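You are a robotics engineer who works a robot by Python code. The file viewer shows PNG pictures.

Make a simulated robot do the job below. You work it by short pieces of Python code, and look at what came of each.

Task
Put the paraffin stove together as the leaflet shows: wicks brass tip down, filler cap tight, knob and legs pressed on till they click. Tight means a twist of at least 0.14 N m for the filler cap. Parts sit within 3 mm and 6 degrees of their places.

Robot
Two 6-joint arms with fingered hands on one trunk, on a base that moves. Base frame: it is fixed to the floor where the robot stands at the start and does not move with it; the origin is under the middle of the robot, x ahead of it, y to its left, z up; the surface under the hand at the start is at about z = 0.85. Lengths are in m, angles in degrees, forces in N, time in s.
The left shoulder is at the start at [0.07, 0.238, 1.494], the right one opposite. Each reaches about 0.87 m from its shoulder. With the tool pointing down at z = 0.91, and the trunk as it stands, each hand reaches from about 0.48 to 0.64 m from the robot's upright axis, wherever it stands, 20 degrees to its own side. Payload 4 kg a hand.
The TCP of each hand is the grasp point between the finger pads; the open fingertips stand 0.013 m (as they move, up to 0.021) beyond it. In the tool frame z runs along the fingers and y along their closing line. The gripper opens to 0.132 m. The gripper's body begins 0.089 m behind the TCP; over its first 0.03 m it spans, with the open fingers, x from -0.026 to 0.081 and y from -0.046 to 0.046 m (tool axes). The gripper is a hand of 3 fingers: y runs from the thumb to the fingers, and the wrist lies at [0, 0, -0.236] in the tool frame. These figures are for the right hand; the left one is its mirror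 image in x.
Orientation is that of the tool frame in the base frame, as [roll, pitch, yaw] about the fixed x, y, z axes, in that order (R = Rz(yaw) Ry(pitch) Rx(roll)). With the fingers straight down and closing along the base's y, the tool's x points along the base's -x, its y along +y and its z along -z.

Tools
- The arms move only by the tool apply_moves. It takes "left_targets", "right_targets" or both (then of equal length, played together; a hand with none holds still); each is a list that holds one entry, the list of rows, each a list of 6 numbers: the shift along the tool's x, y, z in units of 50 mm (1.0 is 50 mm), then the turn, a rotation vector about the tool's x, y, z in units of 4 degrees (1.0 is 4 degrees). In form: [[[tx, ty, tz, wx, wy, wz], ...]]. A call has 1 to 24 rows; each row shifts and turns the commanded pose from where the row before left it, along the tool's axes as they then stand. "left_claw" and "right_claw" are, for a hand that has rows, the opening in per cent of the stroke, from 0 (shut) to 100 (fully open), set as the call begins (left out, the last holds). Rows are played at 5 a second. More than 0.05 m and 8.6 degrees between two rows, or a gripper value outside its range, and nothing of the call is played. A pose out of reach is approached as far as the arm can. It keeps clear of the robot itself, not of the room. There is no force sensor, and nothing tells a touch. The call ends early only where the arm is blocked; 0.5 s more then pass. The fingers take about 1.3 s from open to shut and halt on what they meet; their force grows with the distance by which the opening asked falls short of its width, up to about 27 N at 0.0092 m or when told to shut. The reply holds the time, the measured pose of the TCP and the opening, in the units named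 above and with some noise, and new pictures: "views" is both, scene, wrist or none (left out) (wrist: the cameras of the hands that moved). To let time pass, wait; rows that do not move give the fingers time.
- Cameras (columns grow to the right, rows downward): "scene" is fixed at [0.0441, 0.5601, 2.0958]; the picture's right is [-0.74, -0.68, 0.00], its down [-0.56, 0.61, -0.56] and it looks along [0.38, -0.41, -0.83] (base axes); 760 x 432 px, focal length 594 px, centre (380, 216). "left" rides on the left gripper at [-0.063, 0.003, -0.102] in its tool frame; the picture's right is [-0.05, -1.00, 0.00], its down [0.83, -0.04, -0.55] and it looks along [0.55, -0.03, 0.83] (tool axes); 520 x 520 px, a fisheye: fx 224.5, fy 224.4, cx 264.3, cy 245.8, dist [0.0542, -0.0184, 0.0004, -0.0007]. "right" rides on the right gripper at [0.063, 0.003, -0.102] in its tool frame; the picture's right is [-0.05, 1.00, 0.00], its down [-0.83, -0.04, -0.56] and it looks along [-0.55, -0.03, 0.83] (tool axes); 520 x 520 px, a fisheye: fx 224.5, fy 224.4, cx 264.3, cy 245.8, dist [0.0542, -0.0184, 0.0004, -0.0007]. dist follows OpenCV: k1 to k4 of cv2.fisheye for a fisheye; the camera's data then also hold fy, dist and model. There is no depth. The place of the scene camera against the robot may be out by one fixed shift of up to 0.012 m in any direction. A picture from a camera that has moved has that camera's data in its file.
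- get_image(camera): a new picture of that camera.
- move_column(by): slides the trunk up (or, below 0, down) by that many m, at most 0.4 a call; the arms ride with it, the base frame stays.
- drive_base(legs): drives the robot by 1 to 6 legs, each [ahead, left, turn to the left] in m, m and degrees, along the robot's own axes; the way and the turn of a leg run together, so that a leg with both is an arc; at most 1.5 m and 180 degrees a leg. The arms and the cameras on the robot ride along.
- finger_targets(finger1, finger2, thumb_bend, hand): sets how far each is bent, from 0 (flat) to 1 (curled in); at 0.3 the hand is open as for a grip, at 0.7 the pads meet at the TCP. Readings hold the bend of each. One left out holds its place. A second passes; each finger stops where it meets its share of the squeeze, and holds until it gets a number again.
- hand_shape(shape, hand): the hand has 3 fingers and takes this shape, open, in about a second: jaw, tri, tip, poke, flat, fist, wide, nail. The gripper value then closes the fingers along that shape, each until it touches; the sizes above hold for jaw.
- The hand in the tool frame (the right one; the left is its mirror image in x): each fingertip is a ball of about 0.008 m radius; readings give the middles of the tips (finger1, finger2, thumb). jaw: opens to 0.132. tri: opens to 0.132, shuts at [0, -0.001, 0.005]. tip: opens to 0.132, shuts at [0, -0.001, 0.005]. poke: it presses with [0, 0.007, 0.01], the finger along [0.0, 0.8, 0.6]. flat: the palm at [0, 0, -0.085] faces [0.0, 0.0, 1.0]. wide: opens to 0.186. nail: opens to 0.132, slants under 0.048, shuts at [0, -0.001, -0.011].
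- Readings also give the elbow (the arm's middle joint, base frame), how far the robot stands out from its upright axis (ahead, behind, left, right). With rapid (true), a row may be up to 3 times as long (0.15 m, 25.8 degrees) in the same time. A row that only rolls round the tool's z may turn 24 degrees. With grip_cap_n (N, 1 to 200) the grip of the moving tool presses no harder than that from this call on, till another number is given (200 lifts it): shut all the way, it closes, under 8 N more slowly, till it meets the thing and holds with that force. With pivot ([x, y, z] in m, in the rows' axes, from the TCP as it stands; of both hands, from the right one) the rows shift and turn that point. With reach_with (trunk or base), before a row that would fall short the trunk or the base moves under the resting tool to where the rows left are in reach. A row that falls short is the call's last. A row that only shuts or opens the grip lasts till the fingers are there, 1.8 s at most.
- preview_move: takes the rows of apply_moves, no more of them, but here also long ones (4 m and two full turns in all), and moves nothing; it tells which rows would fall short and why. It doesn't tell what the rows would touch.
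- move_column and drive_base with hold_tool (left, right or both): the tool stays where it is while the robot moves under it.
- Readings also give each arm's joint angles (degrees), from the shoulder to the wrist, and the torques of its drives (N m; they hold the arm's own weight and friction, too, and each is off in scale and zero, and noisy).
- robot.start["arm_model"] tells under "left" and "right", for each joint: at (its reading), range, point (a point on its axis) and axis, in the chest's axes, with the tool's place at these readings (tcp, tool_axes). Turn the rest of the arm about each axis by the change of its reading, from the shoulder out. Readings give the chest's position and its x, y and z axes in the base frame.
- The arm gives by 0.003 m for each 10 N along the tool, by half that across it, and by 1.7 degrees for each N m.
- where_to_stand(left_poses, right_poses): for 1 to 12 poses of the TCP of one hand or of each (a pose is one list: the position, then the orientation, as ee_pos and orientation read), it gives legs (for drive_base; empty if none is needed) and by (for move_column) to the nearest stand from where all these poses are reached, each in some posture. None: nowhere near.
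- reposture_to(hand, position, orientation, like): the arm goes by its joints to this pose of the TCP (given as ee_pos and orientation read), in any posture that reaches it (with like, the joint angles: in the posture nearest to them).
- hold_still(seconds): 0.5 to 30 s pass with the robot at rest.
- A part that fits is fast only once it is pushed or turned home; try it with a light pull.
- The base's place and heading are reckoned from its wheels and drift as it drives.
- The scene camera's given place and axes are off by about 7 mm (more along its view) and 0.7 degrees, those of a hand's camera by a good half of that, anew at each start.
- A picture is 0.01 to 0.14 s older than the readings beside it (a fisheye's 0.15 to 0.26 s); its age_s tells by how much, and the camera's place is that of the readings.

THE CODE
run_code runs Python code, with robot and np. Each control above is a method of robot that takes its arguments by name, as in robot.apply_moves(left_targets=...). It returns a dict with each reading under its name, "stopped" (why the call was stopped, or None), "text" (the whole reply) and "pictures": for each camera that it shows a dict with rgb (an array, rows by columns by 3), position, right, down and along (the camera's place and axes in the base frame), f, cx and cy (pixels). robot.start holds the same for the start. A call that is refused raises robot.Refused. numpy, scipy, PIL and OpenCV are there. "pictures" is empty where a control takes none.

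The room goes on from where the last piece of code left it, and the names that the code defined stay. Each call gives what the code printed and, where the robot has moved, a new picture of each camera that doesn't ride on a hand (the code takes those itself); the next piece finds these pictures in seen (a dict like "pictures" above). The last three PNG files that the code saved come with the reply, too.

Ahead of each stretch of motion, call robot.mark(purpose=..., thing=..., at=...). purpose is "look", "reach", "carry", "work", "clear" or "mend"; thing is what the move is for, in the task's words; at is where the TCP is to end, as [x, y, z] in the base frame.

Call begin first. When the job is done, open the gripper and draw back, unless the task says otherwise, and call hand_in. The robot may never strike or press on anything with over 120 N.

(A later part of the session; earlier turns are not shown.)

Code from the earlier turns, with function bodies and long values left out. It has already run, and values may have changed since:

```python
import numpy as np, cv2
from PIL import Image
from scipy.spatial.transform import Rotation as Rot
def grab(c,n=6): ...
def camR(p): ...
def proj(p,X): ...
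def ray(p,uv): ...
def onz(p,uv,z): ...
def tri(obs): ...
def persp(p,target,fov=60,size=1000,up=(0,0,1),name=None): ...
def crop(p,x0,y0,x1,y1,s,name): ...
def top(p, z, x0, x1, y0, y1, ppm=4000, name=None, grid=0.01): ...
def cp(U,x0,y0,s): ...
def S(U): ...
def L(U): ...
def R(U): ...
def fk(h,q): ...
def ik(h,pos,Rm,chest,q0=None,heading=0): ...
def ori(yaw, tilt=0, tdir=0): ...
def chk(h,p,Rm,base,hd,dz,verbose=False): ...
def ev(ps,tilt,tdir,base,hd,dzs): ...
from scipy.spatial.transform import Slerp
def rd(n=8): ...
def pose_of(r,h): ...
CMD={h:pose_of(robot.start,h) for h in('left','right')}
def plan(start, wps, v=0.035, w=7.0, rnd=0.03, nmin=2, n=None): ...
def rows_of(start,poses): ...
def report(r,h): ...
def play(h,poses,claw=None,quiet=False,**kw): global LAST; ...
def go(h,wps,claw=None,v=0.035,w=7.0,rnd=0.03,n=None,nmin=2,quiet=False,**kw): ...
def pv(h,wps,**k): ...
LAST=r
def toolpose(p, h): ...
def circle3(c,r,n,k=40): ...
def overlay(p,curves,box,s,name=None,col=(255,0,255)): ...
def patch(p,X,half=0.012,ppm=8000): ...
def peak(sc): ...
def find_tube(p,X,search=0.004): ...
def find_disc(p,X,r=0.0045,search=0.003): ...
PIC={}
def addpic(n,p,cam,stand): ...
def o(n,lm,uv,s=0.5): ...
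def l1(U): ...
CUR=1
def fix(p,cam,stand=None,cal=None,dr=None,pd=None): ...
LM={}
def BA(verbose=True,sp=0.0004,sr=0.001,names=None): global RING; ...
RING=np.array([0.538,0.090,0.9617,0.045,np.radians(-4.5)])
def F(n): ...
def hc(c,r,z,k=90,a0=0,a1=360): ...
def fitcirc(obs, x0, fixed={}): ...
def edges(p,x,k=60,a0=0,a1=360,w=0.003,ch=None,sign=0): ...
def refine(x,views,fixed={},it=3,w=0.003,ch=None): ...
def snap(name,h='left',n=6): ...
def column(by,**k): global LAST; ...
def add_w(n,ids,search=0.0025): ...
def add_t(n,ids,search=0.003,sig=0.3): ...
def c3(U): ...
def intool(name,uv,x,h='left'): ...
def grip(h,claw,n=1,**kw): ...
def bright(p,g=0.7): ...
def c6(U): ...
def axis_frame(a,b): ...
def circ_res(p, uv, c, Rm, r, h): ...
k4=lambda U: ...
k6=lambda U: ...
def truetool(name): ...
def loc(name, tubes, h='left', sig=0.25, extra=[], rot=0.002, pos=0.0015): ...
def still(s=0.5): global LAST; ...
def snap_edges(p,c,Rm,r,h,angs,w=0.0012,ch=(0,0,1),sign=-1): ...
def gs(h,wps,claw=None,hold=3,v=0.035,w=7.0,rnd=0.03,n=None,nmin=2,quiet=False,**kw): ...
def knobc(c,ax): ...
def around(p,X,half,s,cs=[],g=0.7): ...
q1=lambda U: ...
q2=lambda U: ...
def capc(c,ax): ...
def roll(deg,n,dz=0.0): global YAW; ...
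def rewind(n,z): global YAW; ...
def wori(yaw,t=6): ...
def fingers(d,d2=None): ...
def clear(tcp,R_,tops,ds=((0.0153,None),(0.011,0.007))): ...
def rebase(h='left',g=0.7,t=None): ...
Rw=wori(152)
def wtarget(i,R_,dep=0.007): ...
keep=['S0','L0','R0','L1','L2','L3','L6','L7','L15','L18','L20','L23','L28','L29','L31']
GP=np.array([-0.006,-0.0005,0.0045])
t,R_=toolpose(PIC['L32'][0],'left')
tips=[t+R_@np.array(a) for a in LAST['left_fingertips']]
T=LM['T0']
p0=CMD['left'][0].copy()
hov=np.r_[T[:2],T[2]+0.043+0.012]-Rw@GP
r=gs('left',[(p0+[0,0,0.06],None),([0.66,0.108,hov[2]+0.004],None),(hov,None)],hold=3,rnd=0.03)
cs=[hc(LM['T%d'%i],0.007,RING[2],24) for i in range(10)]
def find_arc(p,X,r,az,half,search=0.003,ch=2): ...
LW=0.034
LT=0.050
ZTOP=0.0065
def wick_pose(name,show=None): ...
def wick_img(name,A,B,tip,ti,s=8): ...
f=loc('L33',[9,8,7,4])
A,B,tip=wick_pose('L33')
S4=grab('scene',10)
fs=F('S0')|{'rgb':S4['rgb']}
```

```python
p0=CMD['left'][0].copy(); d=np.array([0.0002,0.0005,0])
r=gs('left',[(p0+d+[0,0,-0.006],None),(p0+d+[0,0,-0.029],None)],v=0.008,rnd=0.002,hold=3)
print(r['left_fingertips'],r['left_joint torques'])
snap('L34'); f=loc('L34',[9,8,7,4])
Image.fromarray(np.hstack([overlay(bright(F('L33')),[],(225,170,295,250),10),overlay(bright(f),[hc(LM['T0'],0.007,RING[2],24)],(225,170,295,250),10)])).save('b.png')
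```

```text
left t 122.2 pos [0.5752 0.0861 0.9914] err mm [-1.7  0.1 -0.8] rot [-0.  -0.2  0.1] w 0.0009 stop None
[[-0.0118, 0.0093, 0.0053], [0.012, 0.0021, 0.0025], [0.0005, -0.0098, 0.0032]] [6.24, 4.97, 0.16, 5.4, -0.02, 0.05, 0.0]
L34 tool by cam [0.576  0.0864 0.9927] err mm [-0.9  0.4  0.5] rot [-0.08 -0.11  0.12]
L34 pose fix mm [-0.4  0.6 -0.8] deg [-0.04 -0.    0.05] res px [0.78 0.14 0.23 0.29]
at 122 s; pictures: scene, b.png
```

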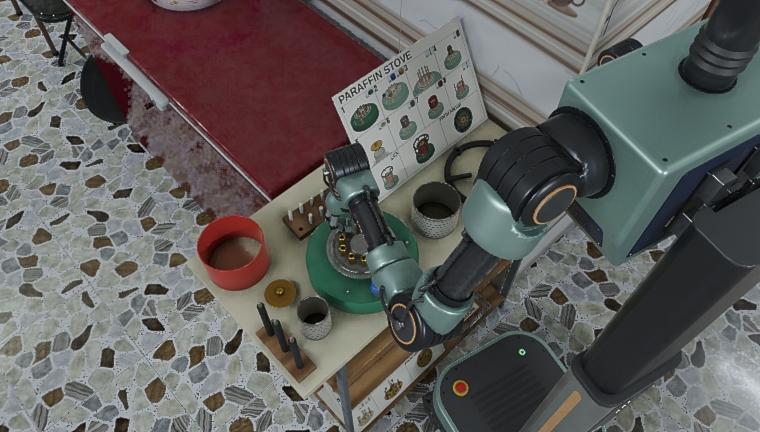

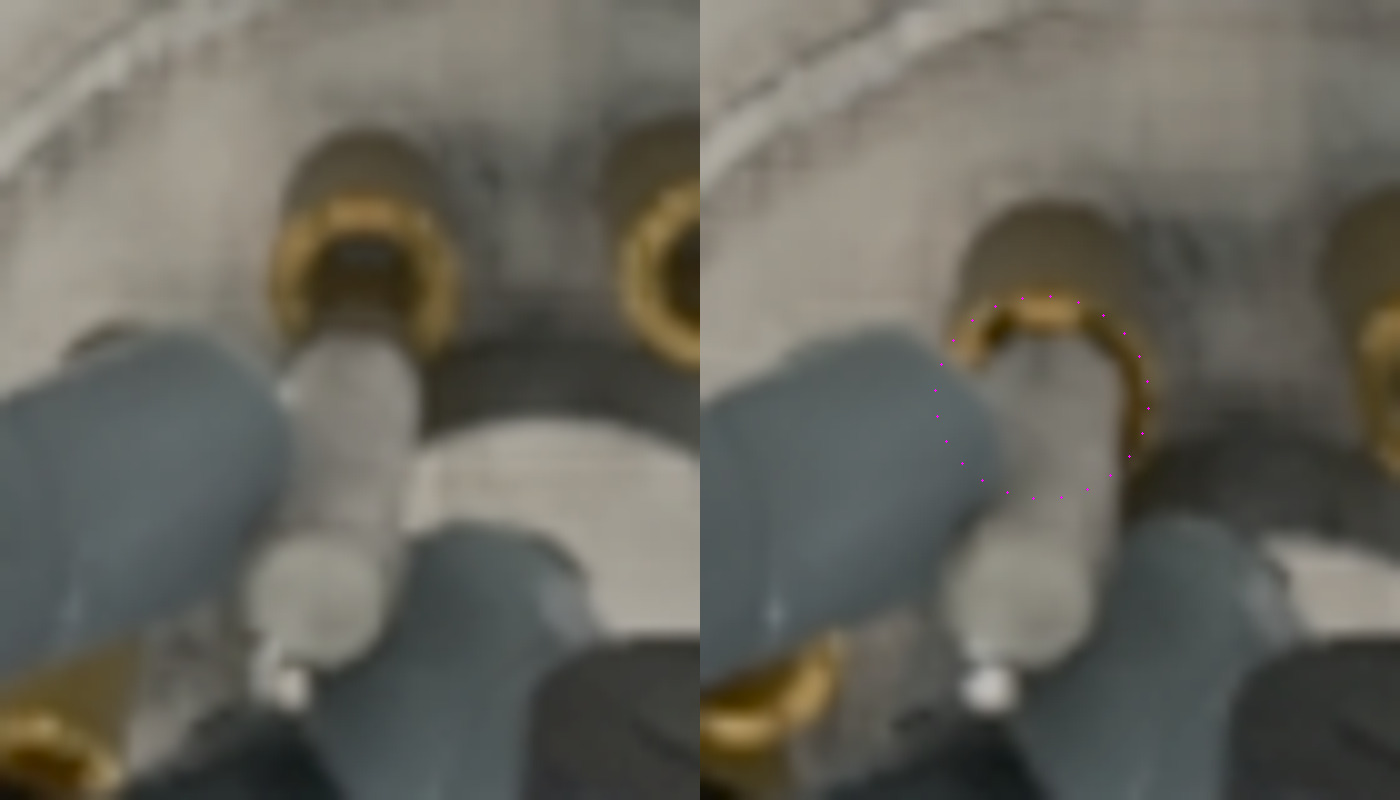

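```python
t,R_=truetool('L34'); rebase(g=0.8,t=t)
def release_and_reach(i,Rp,down=0.004,hold=2,dep=0.007):
    if down: go('left',[(CMD['left'][0]+[0,0,-down],None)],n=1,nmin=1,quiet=True)
    robot.mark(purpose='clear',thing='wick',at=(CMD['left'][0]+[0,0,0.03]).tolist())
    r=play('left',[CMD['left']]*2,claw=11,quiet=True)
    tg=wtarget(i,Rp,dep); p0=CMD['left'][0]; z=1.012
    robot.mark(purpose='reach',thing='wick',at=tg.tolist())
    mid=np.array([0.645,p0[1]+(tg[1]-p0[1])*(0.645-p0[0])/(tg[0]-p0[0]),z])
    return gs('left',[(np.r_[p0[:2],z+0.008],None),(mid,Rp),(tg+[0,0,0.055],Rp),(tg,Rp)],hold=hold,v=0.032,rnd=0.022)
r=release_and_reach(9,Rw,hold=3)
f=snap('L35')
cs=[hc(LM['W%d'%i],0.0045,0.9008,16) for i in range(10) if i!=4]+[hc(LM['T%d'%i],0.007,RING[2],24) for i in range(10)]+[hc(LM['T0'],0.0045,0.9875,16)]
_=overlay(bright(f),cs,(170,170,450,450),5,'a.png')
S4=grab('scene',10); fs=F('S0')|{'rgb':S4['rgb']}
Image.fromarray(around(fs,np.r_[LM['T0'][:2],0.97],22,14,[np.r_[LM['T0'][:2],0.9875][None]])).save('b.png')
```

```text
left t 127.1 pos [0.7398 0.1203 0.8999] err mm [-0.6 -1.9  1.8] rot [-0.  -0.2  0.1] w 0.0138 stop None
L35 tool by cam [0.7403 0.1208 0.8987] err mm [-0.1 -1.4  0.5] rot [-0.1  -0.12  0.05]
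at 127 s; pictures: scene, a.png, b.png
```

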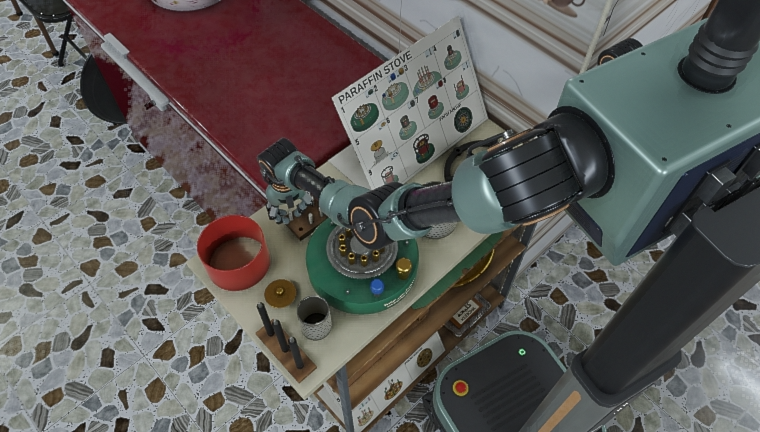

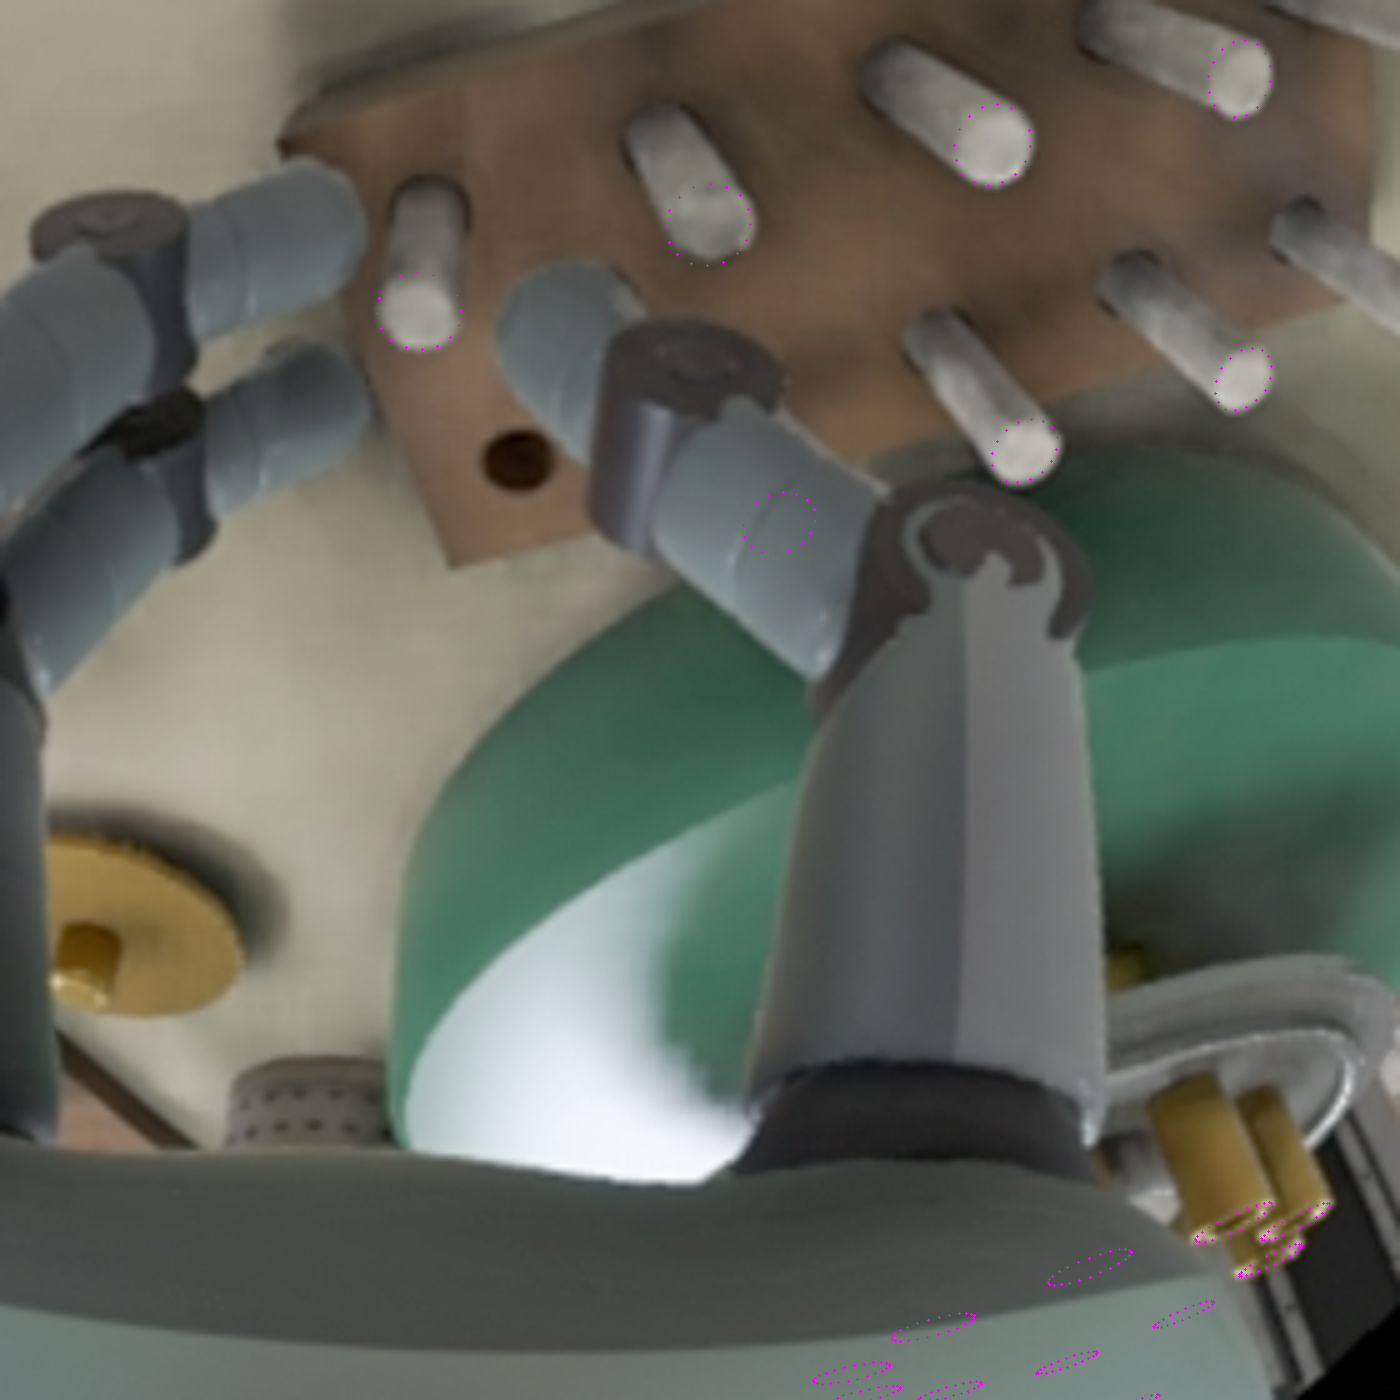

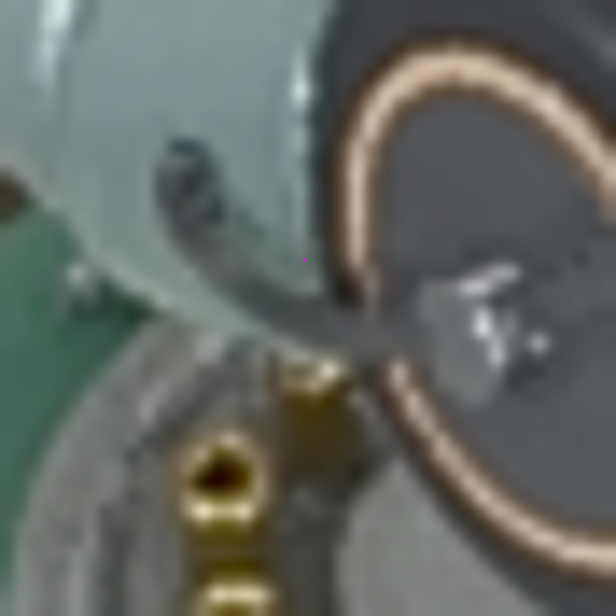

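```python
FILLED=[0]; NP=[35]
def nm(): NP[0]+=1; return 'L%d'%NP[0]
def seg_d(a,b,p):
    u=np.clip((p-a)@(b-a)/((b-a)@(b-a)),0,1); return np.linalg.norm(a+u*(b-a)-p)
def pick_and_carry(ti,Rt):
    r=grip('left',0,quiet=True); print('grip',r['left_fingertips'])
    T=LM['T%d'%ti]; robot.mark(purpose='carry',thing='wick',at=(np.r_[T[:2],0.985]-Rt@GP).tolist())
    p0=CMD['left'][0].copy(); R0_=CMD['left'][1]; hov=np.r_[T[:2],T[2]+0.043+0.011]-Rt@GP
    u=(p0-hov)[:2]; u/=np.linalg.norm(u)
    free=all(seg_d(T[:2],T[:2]+u*0.12,LM['T%d'%j][:2])>0.02 for j in FILLED)
    r=play('left',[(p0+[0,0,z],R0_) for z in (0.003,0.012,0.026)],quiet=True) if False else None
    zt=hov[2]+0.004 if free else 1.046
    xv=0.665; via=np.array([xv,p0[1]+(hov[1]-p0[1])*(xv-p0[0])/(hov[0]-p0[0]),zt])
    Rm=Slerp([0,1],Rot.from_matrix([R0_,Rt]))(0.45).as_matrix()
    wp=[(p0+[0,0,0.075],R0_),(via,Rm)]+([] if free else [(np.r_[hov[:2],zt],Rt)])+[(hov,Rt)]
    r=gs('left',wp,hold=3,rnd=0.03 if free else 0.02,v=0.034); print(r['left_fingertips'])
    n=nm(); snap(n); return n
def visible(name,X,rad=0.0085):
    # is the point clear of the fingers and inside the picture
    p=F(name); t,R_=truetool(name); ft=np.array(LAST['left_fingertips']); Fp=fingers(0.009,0.003)
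    Fp=np.vstack([Fp,[[x,sg*0.028,z,0.014] for x,sg in((-.012,1),(.012,1),(0,-1)) for z in(-0.055,-0.07,-0.085)],[[-0.006,0,z,0.0045] for z in np.arange(0,0.05,0.006)]])
    Pw=t+Fp[:,:3]@R_.T-p['position']; d=X-p['position']; L_=np.linalg.norm(d); d=d/L_
    ang=np.arccos(Pw@d/np.linalg.norm(Pw,axis=1))-(Fp[:,3]+0.001)/np.linalg.norm(Pw,axis=1)-rad*0.8/L_
    u=proj(p,X); return ang.min()>0 and np.hypot(u[0]-264,u[1]-246)<235 and u[1]<380 and u[1]>15
def free_tubes(name):
    out=[]; p=F(name)
    for i in range(10):
        if i in FILLED or not visible(name,LM['T%d'%i]): continue
        u=proj(p,LM['T%d'%i]); ok=all(np.linalg.norm(proj(p,LM['T%d'%j]+[0,0,h])-u)>15 for j in FILLED for h in(0.008,0.016,0.025))
        if ok: out.append(i)
    return out
def wick_pose(name):
    p=F(name); t,R_=truetool(name); g=t+R_@GP; X=g+[0,0,ZTOP]+R_@[-0.0008,0,0]
    az=np.degrees(np.arctan2(*(p['position']-X)[[1,0]]))
    A,s1=find_arc(p,X,0.0038,az+180,180,0.002); B,s2=find_arc(p,A-[0,0,LW],0.0045,az-10,70,0.004)
    ax=(B-A)/np.linalg.norm(B-A); tip=A+ax*LT
    print(name,'top in tool',np.round(R_.T@(A-t)*1000,1),'white end off mm',np.round((B-A)[:2]*1000,1),'scores',round(s1),round(s2))
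    return A,B,tip
def measure(name,ti):
    ft=free_tubes(name); print('tubes used',ft)
    if len(ft)>=1: loc(name,ft)
    A,B,tip=wick_pose(name); d=LM['T%d'%ti]-tip; print('to go mm',np.round(d*1000,1))
    p=F(name); cs=[hc(A,0.0038,A[2],16),hc(B,0.0045,B[2],16)]+[hc(LM['T%d'%i],0.007,RING[2],24) for i in range(10)]+[hc(LM['T%d'%j],0.0045,WZ,16) for j in FILLED]
    Image.fromarray(np.hstack([overlay(bright(p),cs,(170,100,410,340),3),overlay(bright(p),cs,(230,175,290,255),9)])).save('a.png')
    return d,A,B
WZ=0.9875
n=pick_and_carry(1,Rw); d,A,B=measure(n,1)
```

```text
grip [[-0.0115, 0.0104, 0.0055], [0.013, 0.0054, 0.0053], [0.0003, -0.0103, 0.0047]]
left t 131.0 pos [0.5694 0.1113 1.0215] err mm [-0.5 -1.2  1.3] rot [-0.  -0.2  0.1] w 0.0 stop None
[[-0.0116, 0.0098, 0.007], [0.0123, 0.0047, 0.0036], [0.0003, -0.0069, 0.004]]
L36 tool by cam [0.5693 0.1117 1.0212] err mm [-0.6 -0.8  1. ] rot [-0.07 -0.14  0.21]
tubes used [6, 7, 8, 9]
L36 pose fix mm [ 0.5 -0.2  0.5] deg [-0.    0.01  0.07] res px [0.12 0.26 0.08 0.31]
L36 top in tool [-6.8  1.4 -2. ] white end off mm [-2.2 -0.5] scores 26 39
to go mm [  2.5   0.2 -12.2]
at 131 s; pictures: scene, a.png
```

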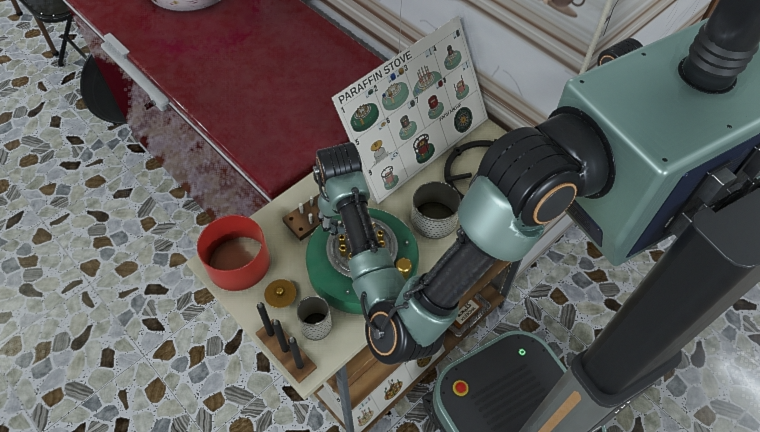

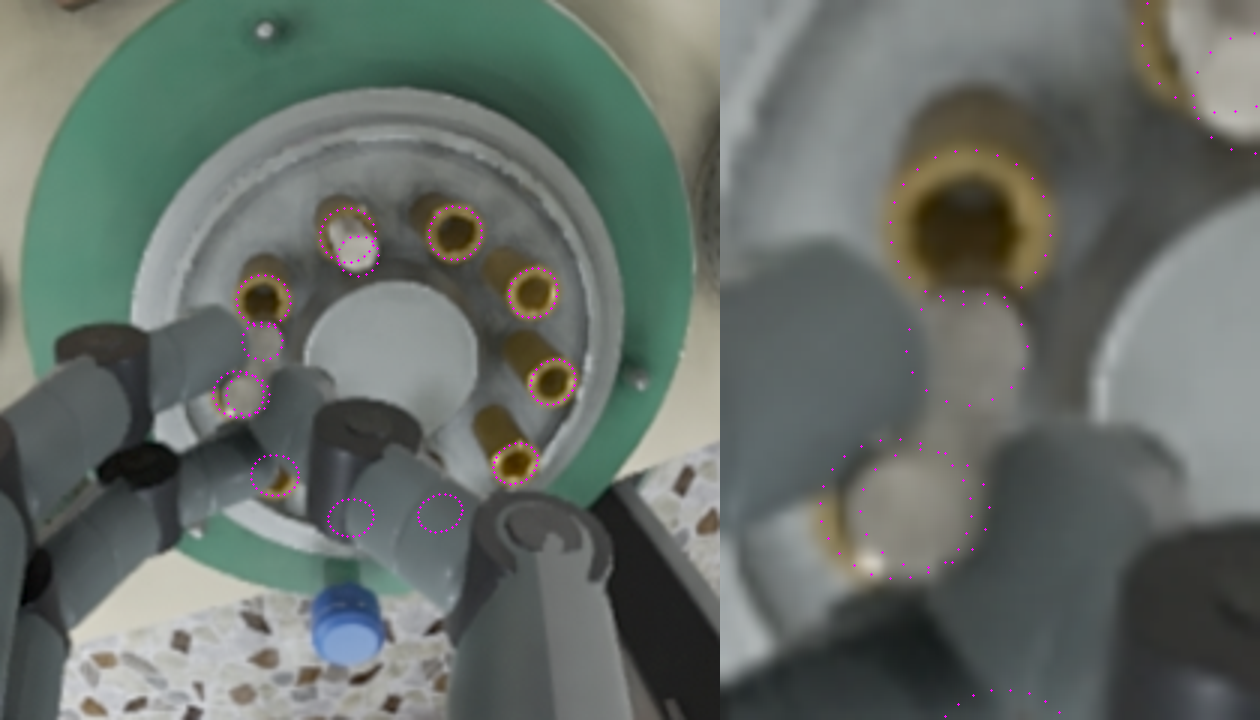

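```python
def insert(name,ti,d,A,B,depth=0.021):
    t0,R0_=truetool(name); a0=R0_.T@(A-t0); ax=(B-A)/np.linalg.norm(B-A)
    rebase(g=0.8,t=t0); p0=CMD['left'][0].copy()
    p1=p0+[d[0],d[1],d[2]+0.004]; p2=p0+d+np.r_[ax[:2]*depth*0.8,-depth]
    r=gs('left',[(p1,None),(p0+d,None),(p2,None)],v=0.0085,rnd=0.002,hold=2,quiet=True)
    n=nm(); p=grab('left',4); addpic(n,p,'left',CUR); f=F(n); t,R_=truetool(n)
    X=t+R_@a0; A2,s=find_arc(f,X,0.0038,0,181,0.004); mv=np.linalg.norm(A2-X)*1000
    print('inserted',ti,'top moved in hand mm',round(mv,1),'score',round(s),'top z',round(X[2],4),'top off axis',np.round((A2-LM['T%d'%ti])[:2]*1000,1))
    Image.fromarray(overlay(bright(f),[hc(A2,0.0038,A2[2],16),hc(LM['T%d'%ti],0.007,RING[2],24)],(225,180,295,255),6)).save('b.png')
    if mv>2.0 or s<12: raise RuntimeError('look at the wick first')
    FILLED.append(ti)
insert(n,1,d,A,B)
release_and_reach(3,Rw,down=0,hold=0)
n=pick_and_carry(2,wori(158)); d,A,B=measure(n,2)
```

```text
inserted 1 top moved in hand mm 1.5 score 44 top z 0.9901 top off axis [1.9 2.8]
left t 136.5 pos [0.6957 0.0954 0.8971] err mm [-1.6  0.2 -1. ] rot [-0.  -0.2  0.1] w 0.0151 stop None
grip [[-0.012, 0.0103, 0.0058], [0.0117, 0.0068, 0.0042], [-0.0002, -0.0102, 0.0041]]
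left t 140.8 pos [0.5489 0.1289 1.0174] err mm [ 0.6 -0.8 -2.8] rot [-0.  0.  0.] w 0.0005 stop None
[[-0.012, 0.0103, 0.0058], [0.0123, 0.0036, 0.003], [0.0, -0.0074, 0.0038]]
L38 tool by cam [0.5494 0.131  1.0188] err mm [ 1.2  1.3 -1.4] rot [ 0.08  0.05 -0.04]
tubes used [5, 6, 7, 8, 9]
L38 pose fix mm [ 0.1 -0.6  0.3] deg [-0.    0.03  0.09] res px [0.06 0.15 0.17 0.1  0.18]
L38 top in tool [-8.  -0.3 -1.9] white end off mm [-1.2 -0.1] scores 25 34
to go mm [-0.7 -0.2 -9.5]
at 141 s; pictures: scene, b.png, a.png
```

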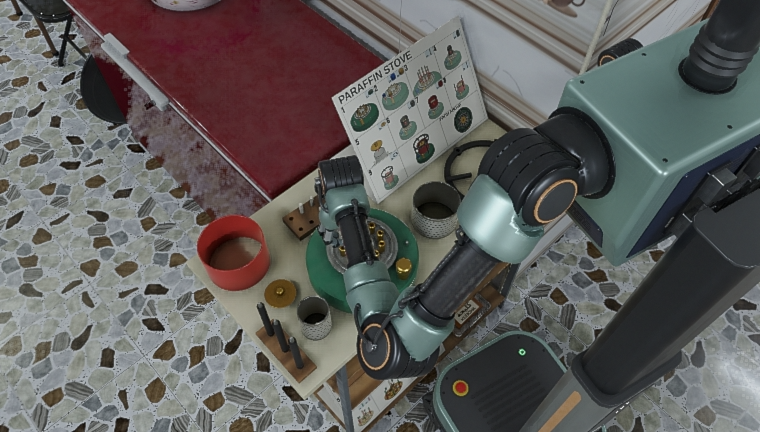

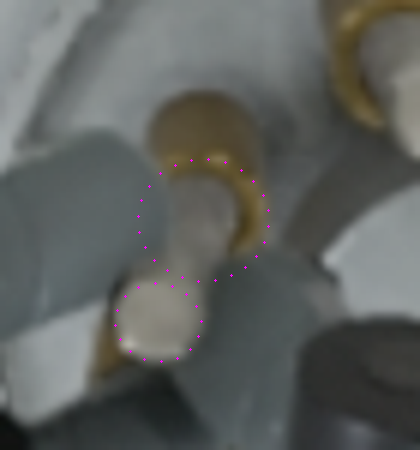

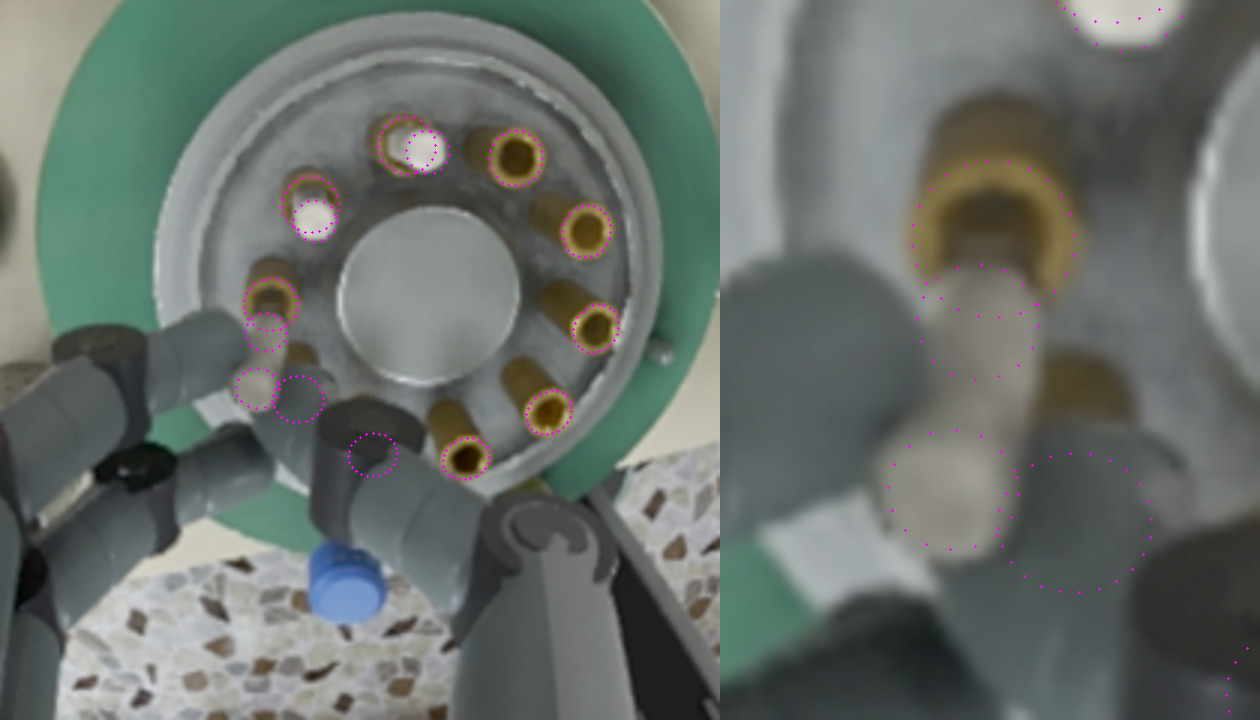

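```python
def wtarget(i,R_,dep=0.007): return LM['W%d'%i]*[1,1,0]+[0,0,0.9013-dep]-R_@(GP+[0.0012,0,0])
insert(n,2,d,A,B)
release_and_reach(8,Rw,down=0,hold=0)
n=pick_and_carry(3,wori(168)); d,A,B=measure(n,3)
```

```text
inserted 2 top moved in hand mm 4.3 score 26 top z 0.9901 top off axis [-0.7  3. ]
Traceback (most recent call last):
  File "code60", line 3, in <module>
    insert(n,2,d,A,B)
    ~~~~~~^^^^^^^^^^^
  File "code59", line 11, in insert
    if mv>2.0 or s<12: raise RuntimeError('look at the wick first')
                       ^^^^^^^^^^^^^^^^^^^^^^^^^^^^^^^^^^^^^^^^^^^^
RuntimeError: look at the wick first
at 142 s; pictures: scene, b.png
```

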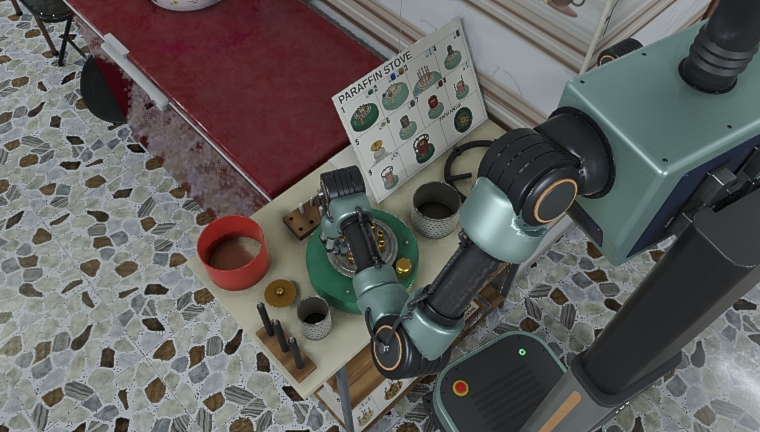

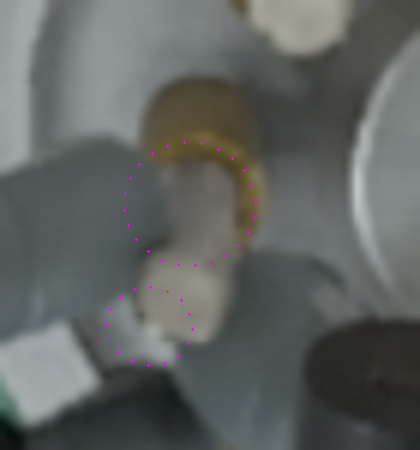

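```python
def insert(name,ti,d,A,B,depth=0.021):
    t0,R0_=truetool(name); a0=R0_.T@(A-t0); ax=(B-A)/np.linalg.norm(B-A)
    rebase(g=0.8,t=t0); p0=CMD['left'][0].copy()
    p1=p0+[d[0],d[1],d[2]+0.004]; p2=p0+d+np.r_[ax[:2]*depth*0.6,-depth]
    r=gs('left',[(p1,None),(p0+d,None),(p2,None)],v=0.0085,rnd=0.002,hold=2,quiet=True)
    n=nm(); p=grab('left',4); addpic(n,p,'left',CUR); f=F(n); t,R_=truetool(n)
    X=t+R_@a0; A2,s=find_arc(f,X,0.0038,0,181,0.0022); mv=np.linalg.norm(A2-X)*1000
    print('inserted',ti,'top moved in hand mm',round(mv,1),'score',round(s),'top z',round(X[2],4),'top off axis',np.round((A2-LM['T%d'%ti])[:2]*1000,1))
    Image.fromarray(overlay(bright(f),[hc(A2,0.0038,A2[2],16),hc(LM['T%d'%ti],0.007,RING[2],24)],(225,180,295,255),6)).save('b.png')
    if mv>2.0 or s<12: raise RuntimeError('look at the wick first')
    FILLED.append(ti)
FILLED.append(2)
release_and_reach(8,Rw,down=0,hold=0)
n=pick_and_carry(3,wori(168)); d,A,B=measure(n,3)
```

```text
left t 146.5 pos [0.7398 0.0901 0.8979] err mm [ 2.1  0.1 -0.4] rot [ 0.1 -0.2  0.2] w 0.0151 stop None
grip [[-0.0122, 0.0104, 0.0061], [0.0125, 0.0057, 0.0065], [-0.0003, -0.0109, 0.0047]]
left t 151.0 pos [0.5186 0.1294 1.0183] err mm [-1.5 -1.1 -1.9] rot [-0.2 -0.1 -0.2] w 0.0 stop None
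[[-0.0115, 0.0093, 0.0058], [0.0122, 0.0029, 0.0029], [0.0002, -0.0084, 0.005]]
L40 tool by cam [0.5196 0.1297 1.0197] err mm [-0.6 -0.8 -0.5] rot [-0.18  0.03 -0.19]
tubes used [5, 6, 7, 8, 9]
L40 pose fix mm [-0.2  0.7 -0.2] deg [0.02 0.03 0.06] res px [0.18 0.16 0.02 0.11 0.14]
L40 top in tool [-5.1  1.  -2.2] white end off mm [-1.  -0.9] scores 13 24
to go mm [  3.5  -0.3 -10. ]
at 151 s; pictures: scene, a.png
```

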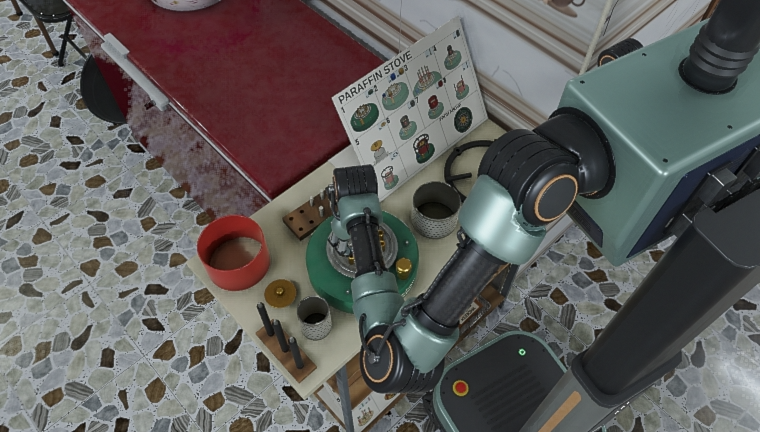

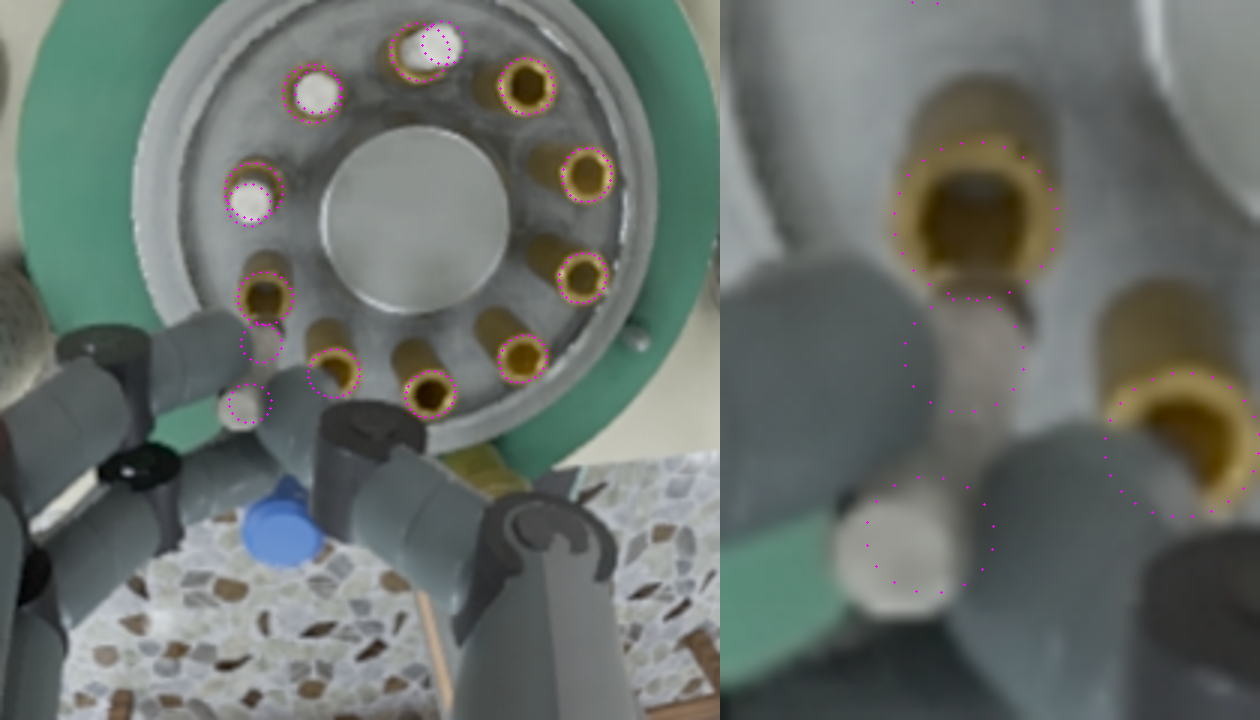

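```python
def wick_pose(name,uv=None):
    p=F(name); t,R_=truetool(name); g=t+R_@GP; X=g+[0,0,ZTOP]+R_@[0,0.001,0]
    az=np.degrees(np.arctan2(*(p['position']-X)[[1,0]]))
    if uv is None: A,s1=find_arc(p,X,0.0038,az+180,181,0.003)
    else: A,s1=find_arc(p,onz(p,np.array(uv,float),X[2]),0.0038,az+180,181,0.001)
    B,s2=find_arc(p,np.r_[(g[:2]+A[:2])/2,A[2]-LW],0.0045,az-10,70,0.004)
    ax=(B-A)/np.linalg.norm(B-A); tip=A+ax*LT
    print(name,'top in tool',np.round(R_.T@(A-t)*1000,1),'white end off mm',np.round((B-A)[:2]*1000,1),'scores',round(s1),round(s2))
    return A,B,tip
def measure(name,ti,uv=None,reloc=True):
    ft=free_tubes(name); print('tubes used',ft)
    if len(ft)>=1 and reloc: loc(name,ft)
    A,B,tip=wick_pose(name,uv); d=LM['T%d'%ti]-tip; print('to go mm',np.round(d*1000,1))
    p=F(name); cs=[hc(A,0.0038,A[2],16),hc(B,0.0045,B[2],16)]+[hc(LM['T%d'%i],0.007,RING[2],24) for i in range(10)]+[hc(LM['T%d'%j],0.0045,WZ,16) for j in FILLED]
    Image.fromarray(np.hstack([overlay(bright(p),cs,(170,100,410,340),3),overlay(bright(p),cs,(230,175,290,255),9)])).save('a.png')
    return d,A,B
d,A,B=measure(n,3,reloc=False)
```

```text
tubes used [5, 6, 7, 8, 9]
L40 top in tool [-3.3  2.8 -2.3] white end off mm [ 0.3 -3.1] scores 58 24
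to go mm [  3.    0.8 -10.1]
at 151 s; pictures: a.png
```

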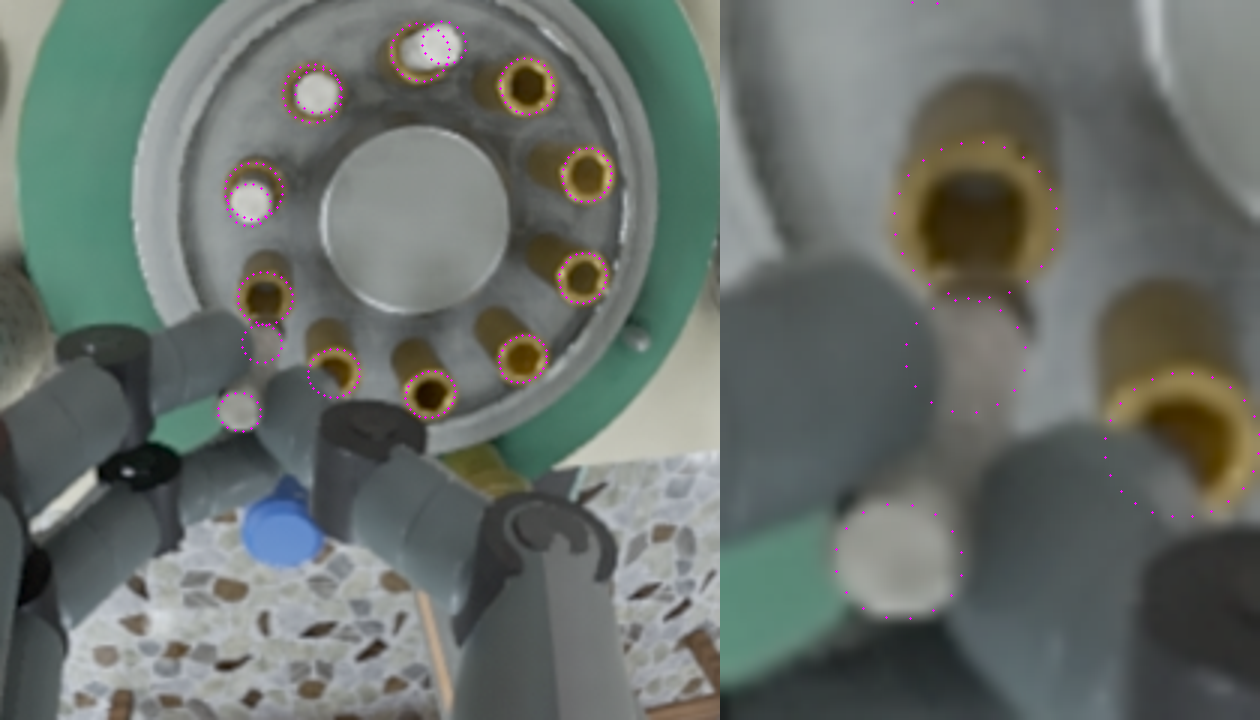

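```python
def insert(name,ti,d,A,B,depth=0.021):
    t0,R0_=truetool(name); a0=R0_.T@(A-t0); ax=(B-A)/np.linalg.norm(B-A); tip=A+ax*LT
    rebase(g=0.8,t=t0); p0=CMD['left'][0].copy(); Rc_=CMD['left'][1]
    rv=np.cross(ax,[0,0,-1.]); tl=np.degrees(np.linalg.norm(rv)); Q=Rot.from_rotvec(rv*(0.7 if tl>2.5 else 0)).as_matrix()
    p0=p0+(tip-t0)-Q@(tip-t0); ax=Q@ax; R1=Q@Rc_
    p1=p0+[d[0],d[1],d[2]+0.004]; p2=p0+d+np.r_[ax[:2]*depth*0.6,-depth]
    r=gs('left',[(p1,R1),(p0+d,None),(p2,None)],v=0.0085,w=2.5,rnd=0.002,hold=2,quiet=True)
    n=nm(); p=grab('left',4); addpic(n,p,'left',CUR); f=F(n); t,R_=truetool(n)
    X=t+R_@a0; A2,s=find_arc(f,X,0.0038,0,181,0.0022); mv=np.linalg.norm(A2-X)*1000
    print('inserted',ti,'top moved in hand mm',round(mv,1),'score',round(s),'top z',round(X[2],4),'top off axis',np.round((A2-LM['T%d'%ti])[:2]*1000,1))
    Image.fromarray(overlay(bright(f),[hc(A2,0.0038,A2[2],16),hc(LM['T%d'%ti],0.007,RING[2],24)],(225,180,295,255),6)).save('b.png')
    if mv>2.0 or s<12: raise RuntimeError('look at the wick first')
    FILLED.append(ti)
def centre_on(i):
    n=nm(); addpic(n,grab('left',4),'left',CUR); f=F(n); t,R_=truetool(n)
    A,s=find_arc(f,np.r_[LM['W%d'%i][:2],0.9008],0.0041,0,181,0.003); e=A-(t+R_@(GP+[0.0002,0.0005,0])); e[2]=0
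    print('wick',i,'off the pinch point mm',np.round(R_.T@e*1000,1),'score',round(s),'z',round(t[2],4))
    if np.linalg.norm(e)>0.0007 and s>15:
        play('left',[(CMD['left'][0]+e,CMD['left'][1])],quiet=True)
insert(n,3,d,A,B)
release_and_reach(2,Rw,down=0,hold=2); centre_on(2)
n=pick_and_carry(4,wori(195)); d,A,B=measure(n,4)
```

```text
inserted 3 top moved in hand mm 0.2 score 51 top z 0.9916 top off axis [1.3 2.1]
left t 157.2 pos [0.6957 0.0616 0.8965] err mm [ 1.4 -1.3 -1.8] rot [ 0.1  0.  -0.1] w 0.0151 stop None
wick 2 off the pinch point mm [ 2.6 -1.1 -0.3] score 45 z 0.8982
grip [[-0.0121, 0.0094, 0.0066], [0.0123, 0.0055, 0.0051], [-0.0002, -0.0104, 0.0042]]
left t 162.5 pos [0.4962 0.1136 1.0207] err mm [-0.3  0.9  0.5] rot [-0.1 -0.   0.2] w 0.0001 stop None
[[-0.0115, 0.0033, 0.0033], [0.0124, 0.0041, 0.0035], [0.0003, -0.0053, 0.0015]]
L43 tool by cam [0.4961 0.1144 1.0204] err mm [-0.4  1.7  0.2] rot [-0.14  0.06  0.16]
tubes used [6, 7, 8, 9]
L43 pose fix mm [ 0.5 -0.1  1.5] deg [-0.01  0.02  0.06] res px [0.18 0.03 0.04 0.23]
L43 top in tool [-10.3   2.6  -1.6] white end off mm [-2.6  0.6] scores -1 23
to go mm [  1.1  -6.5 -12.3]
at 163 s; pictures: scene, b.png, a.png
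```

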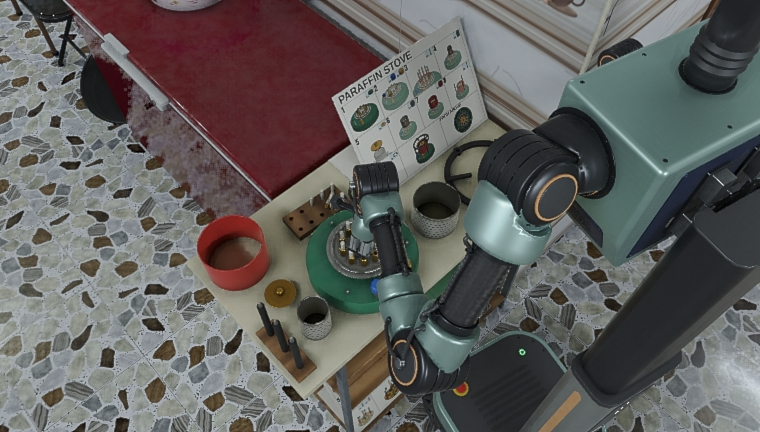

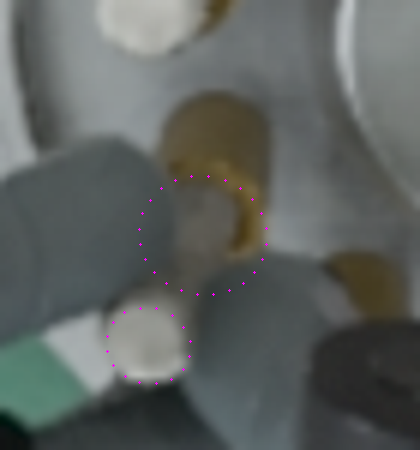

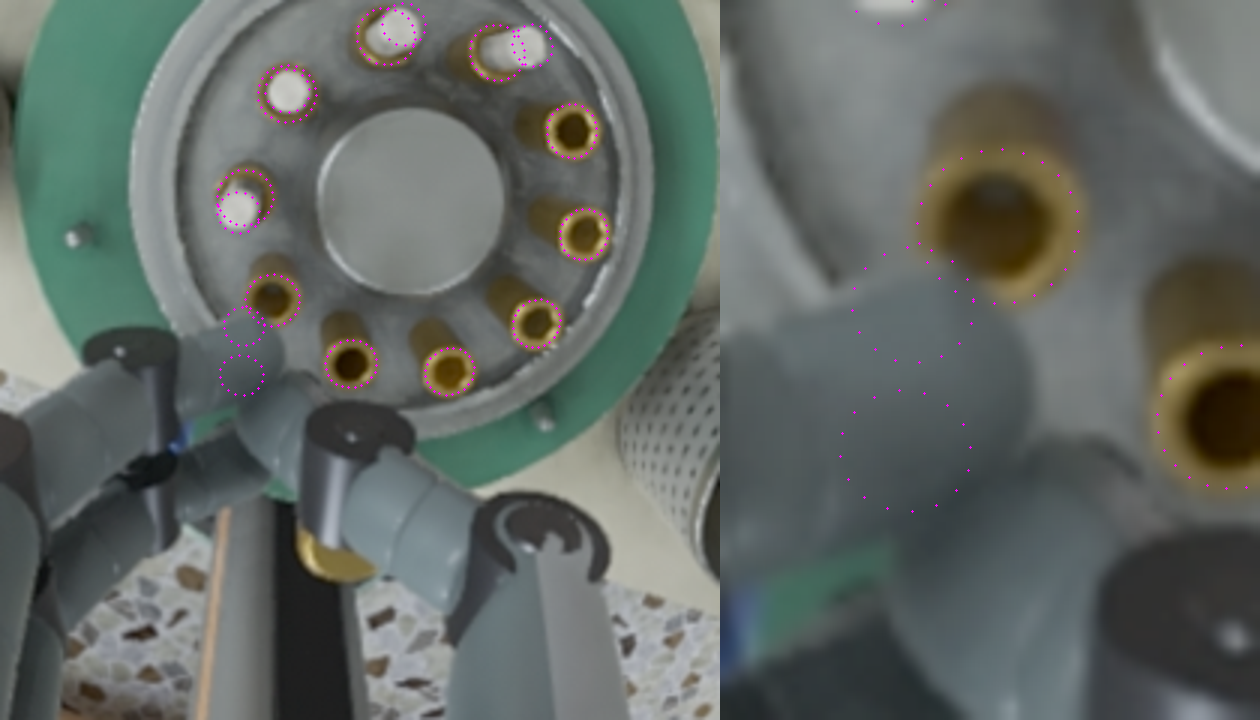

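```python
S5=grab('scene',12); crop(bright(S5),240,160,440,320,8,'b.png')
crop(bright(PIC['L43'][0]),0,0,520,520,2,'a.png')
_=overlay(bright(F('L42')),[hc(LM['W2'],0.0045,0.9008,16)],(190,150,350,290),6,'c.png')
```

```text
at 163 s; pictures: b.png, a.png, c.png
```

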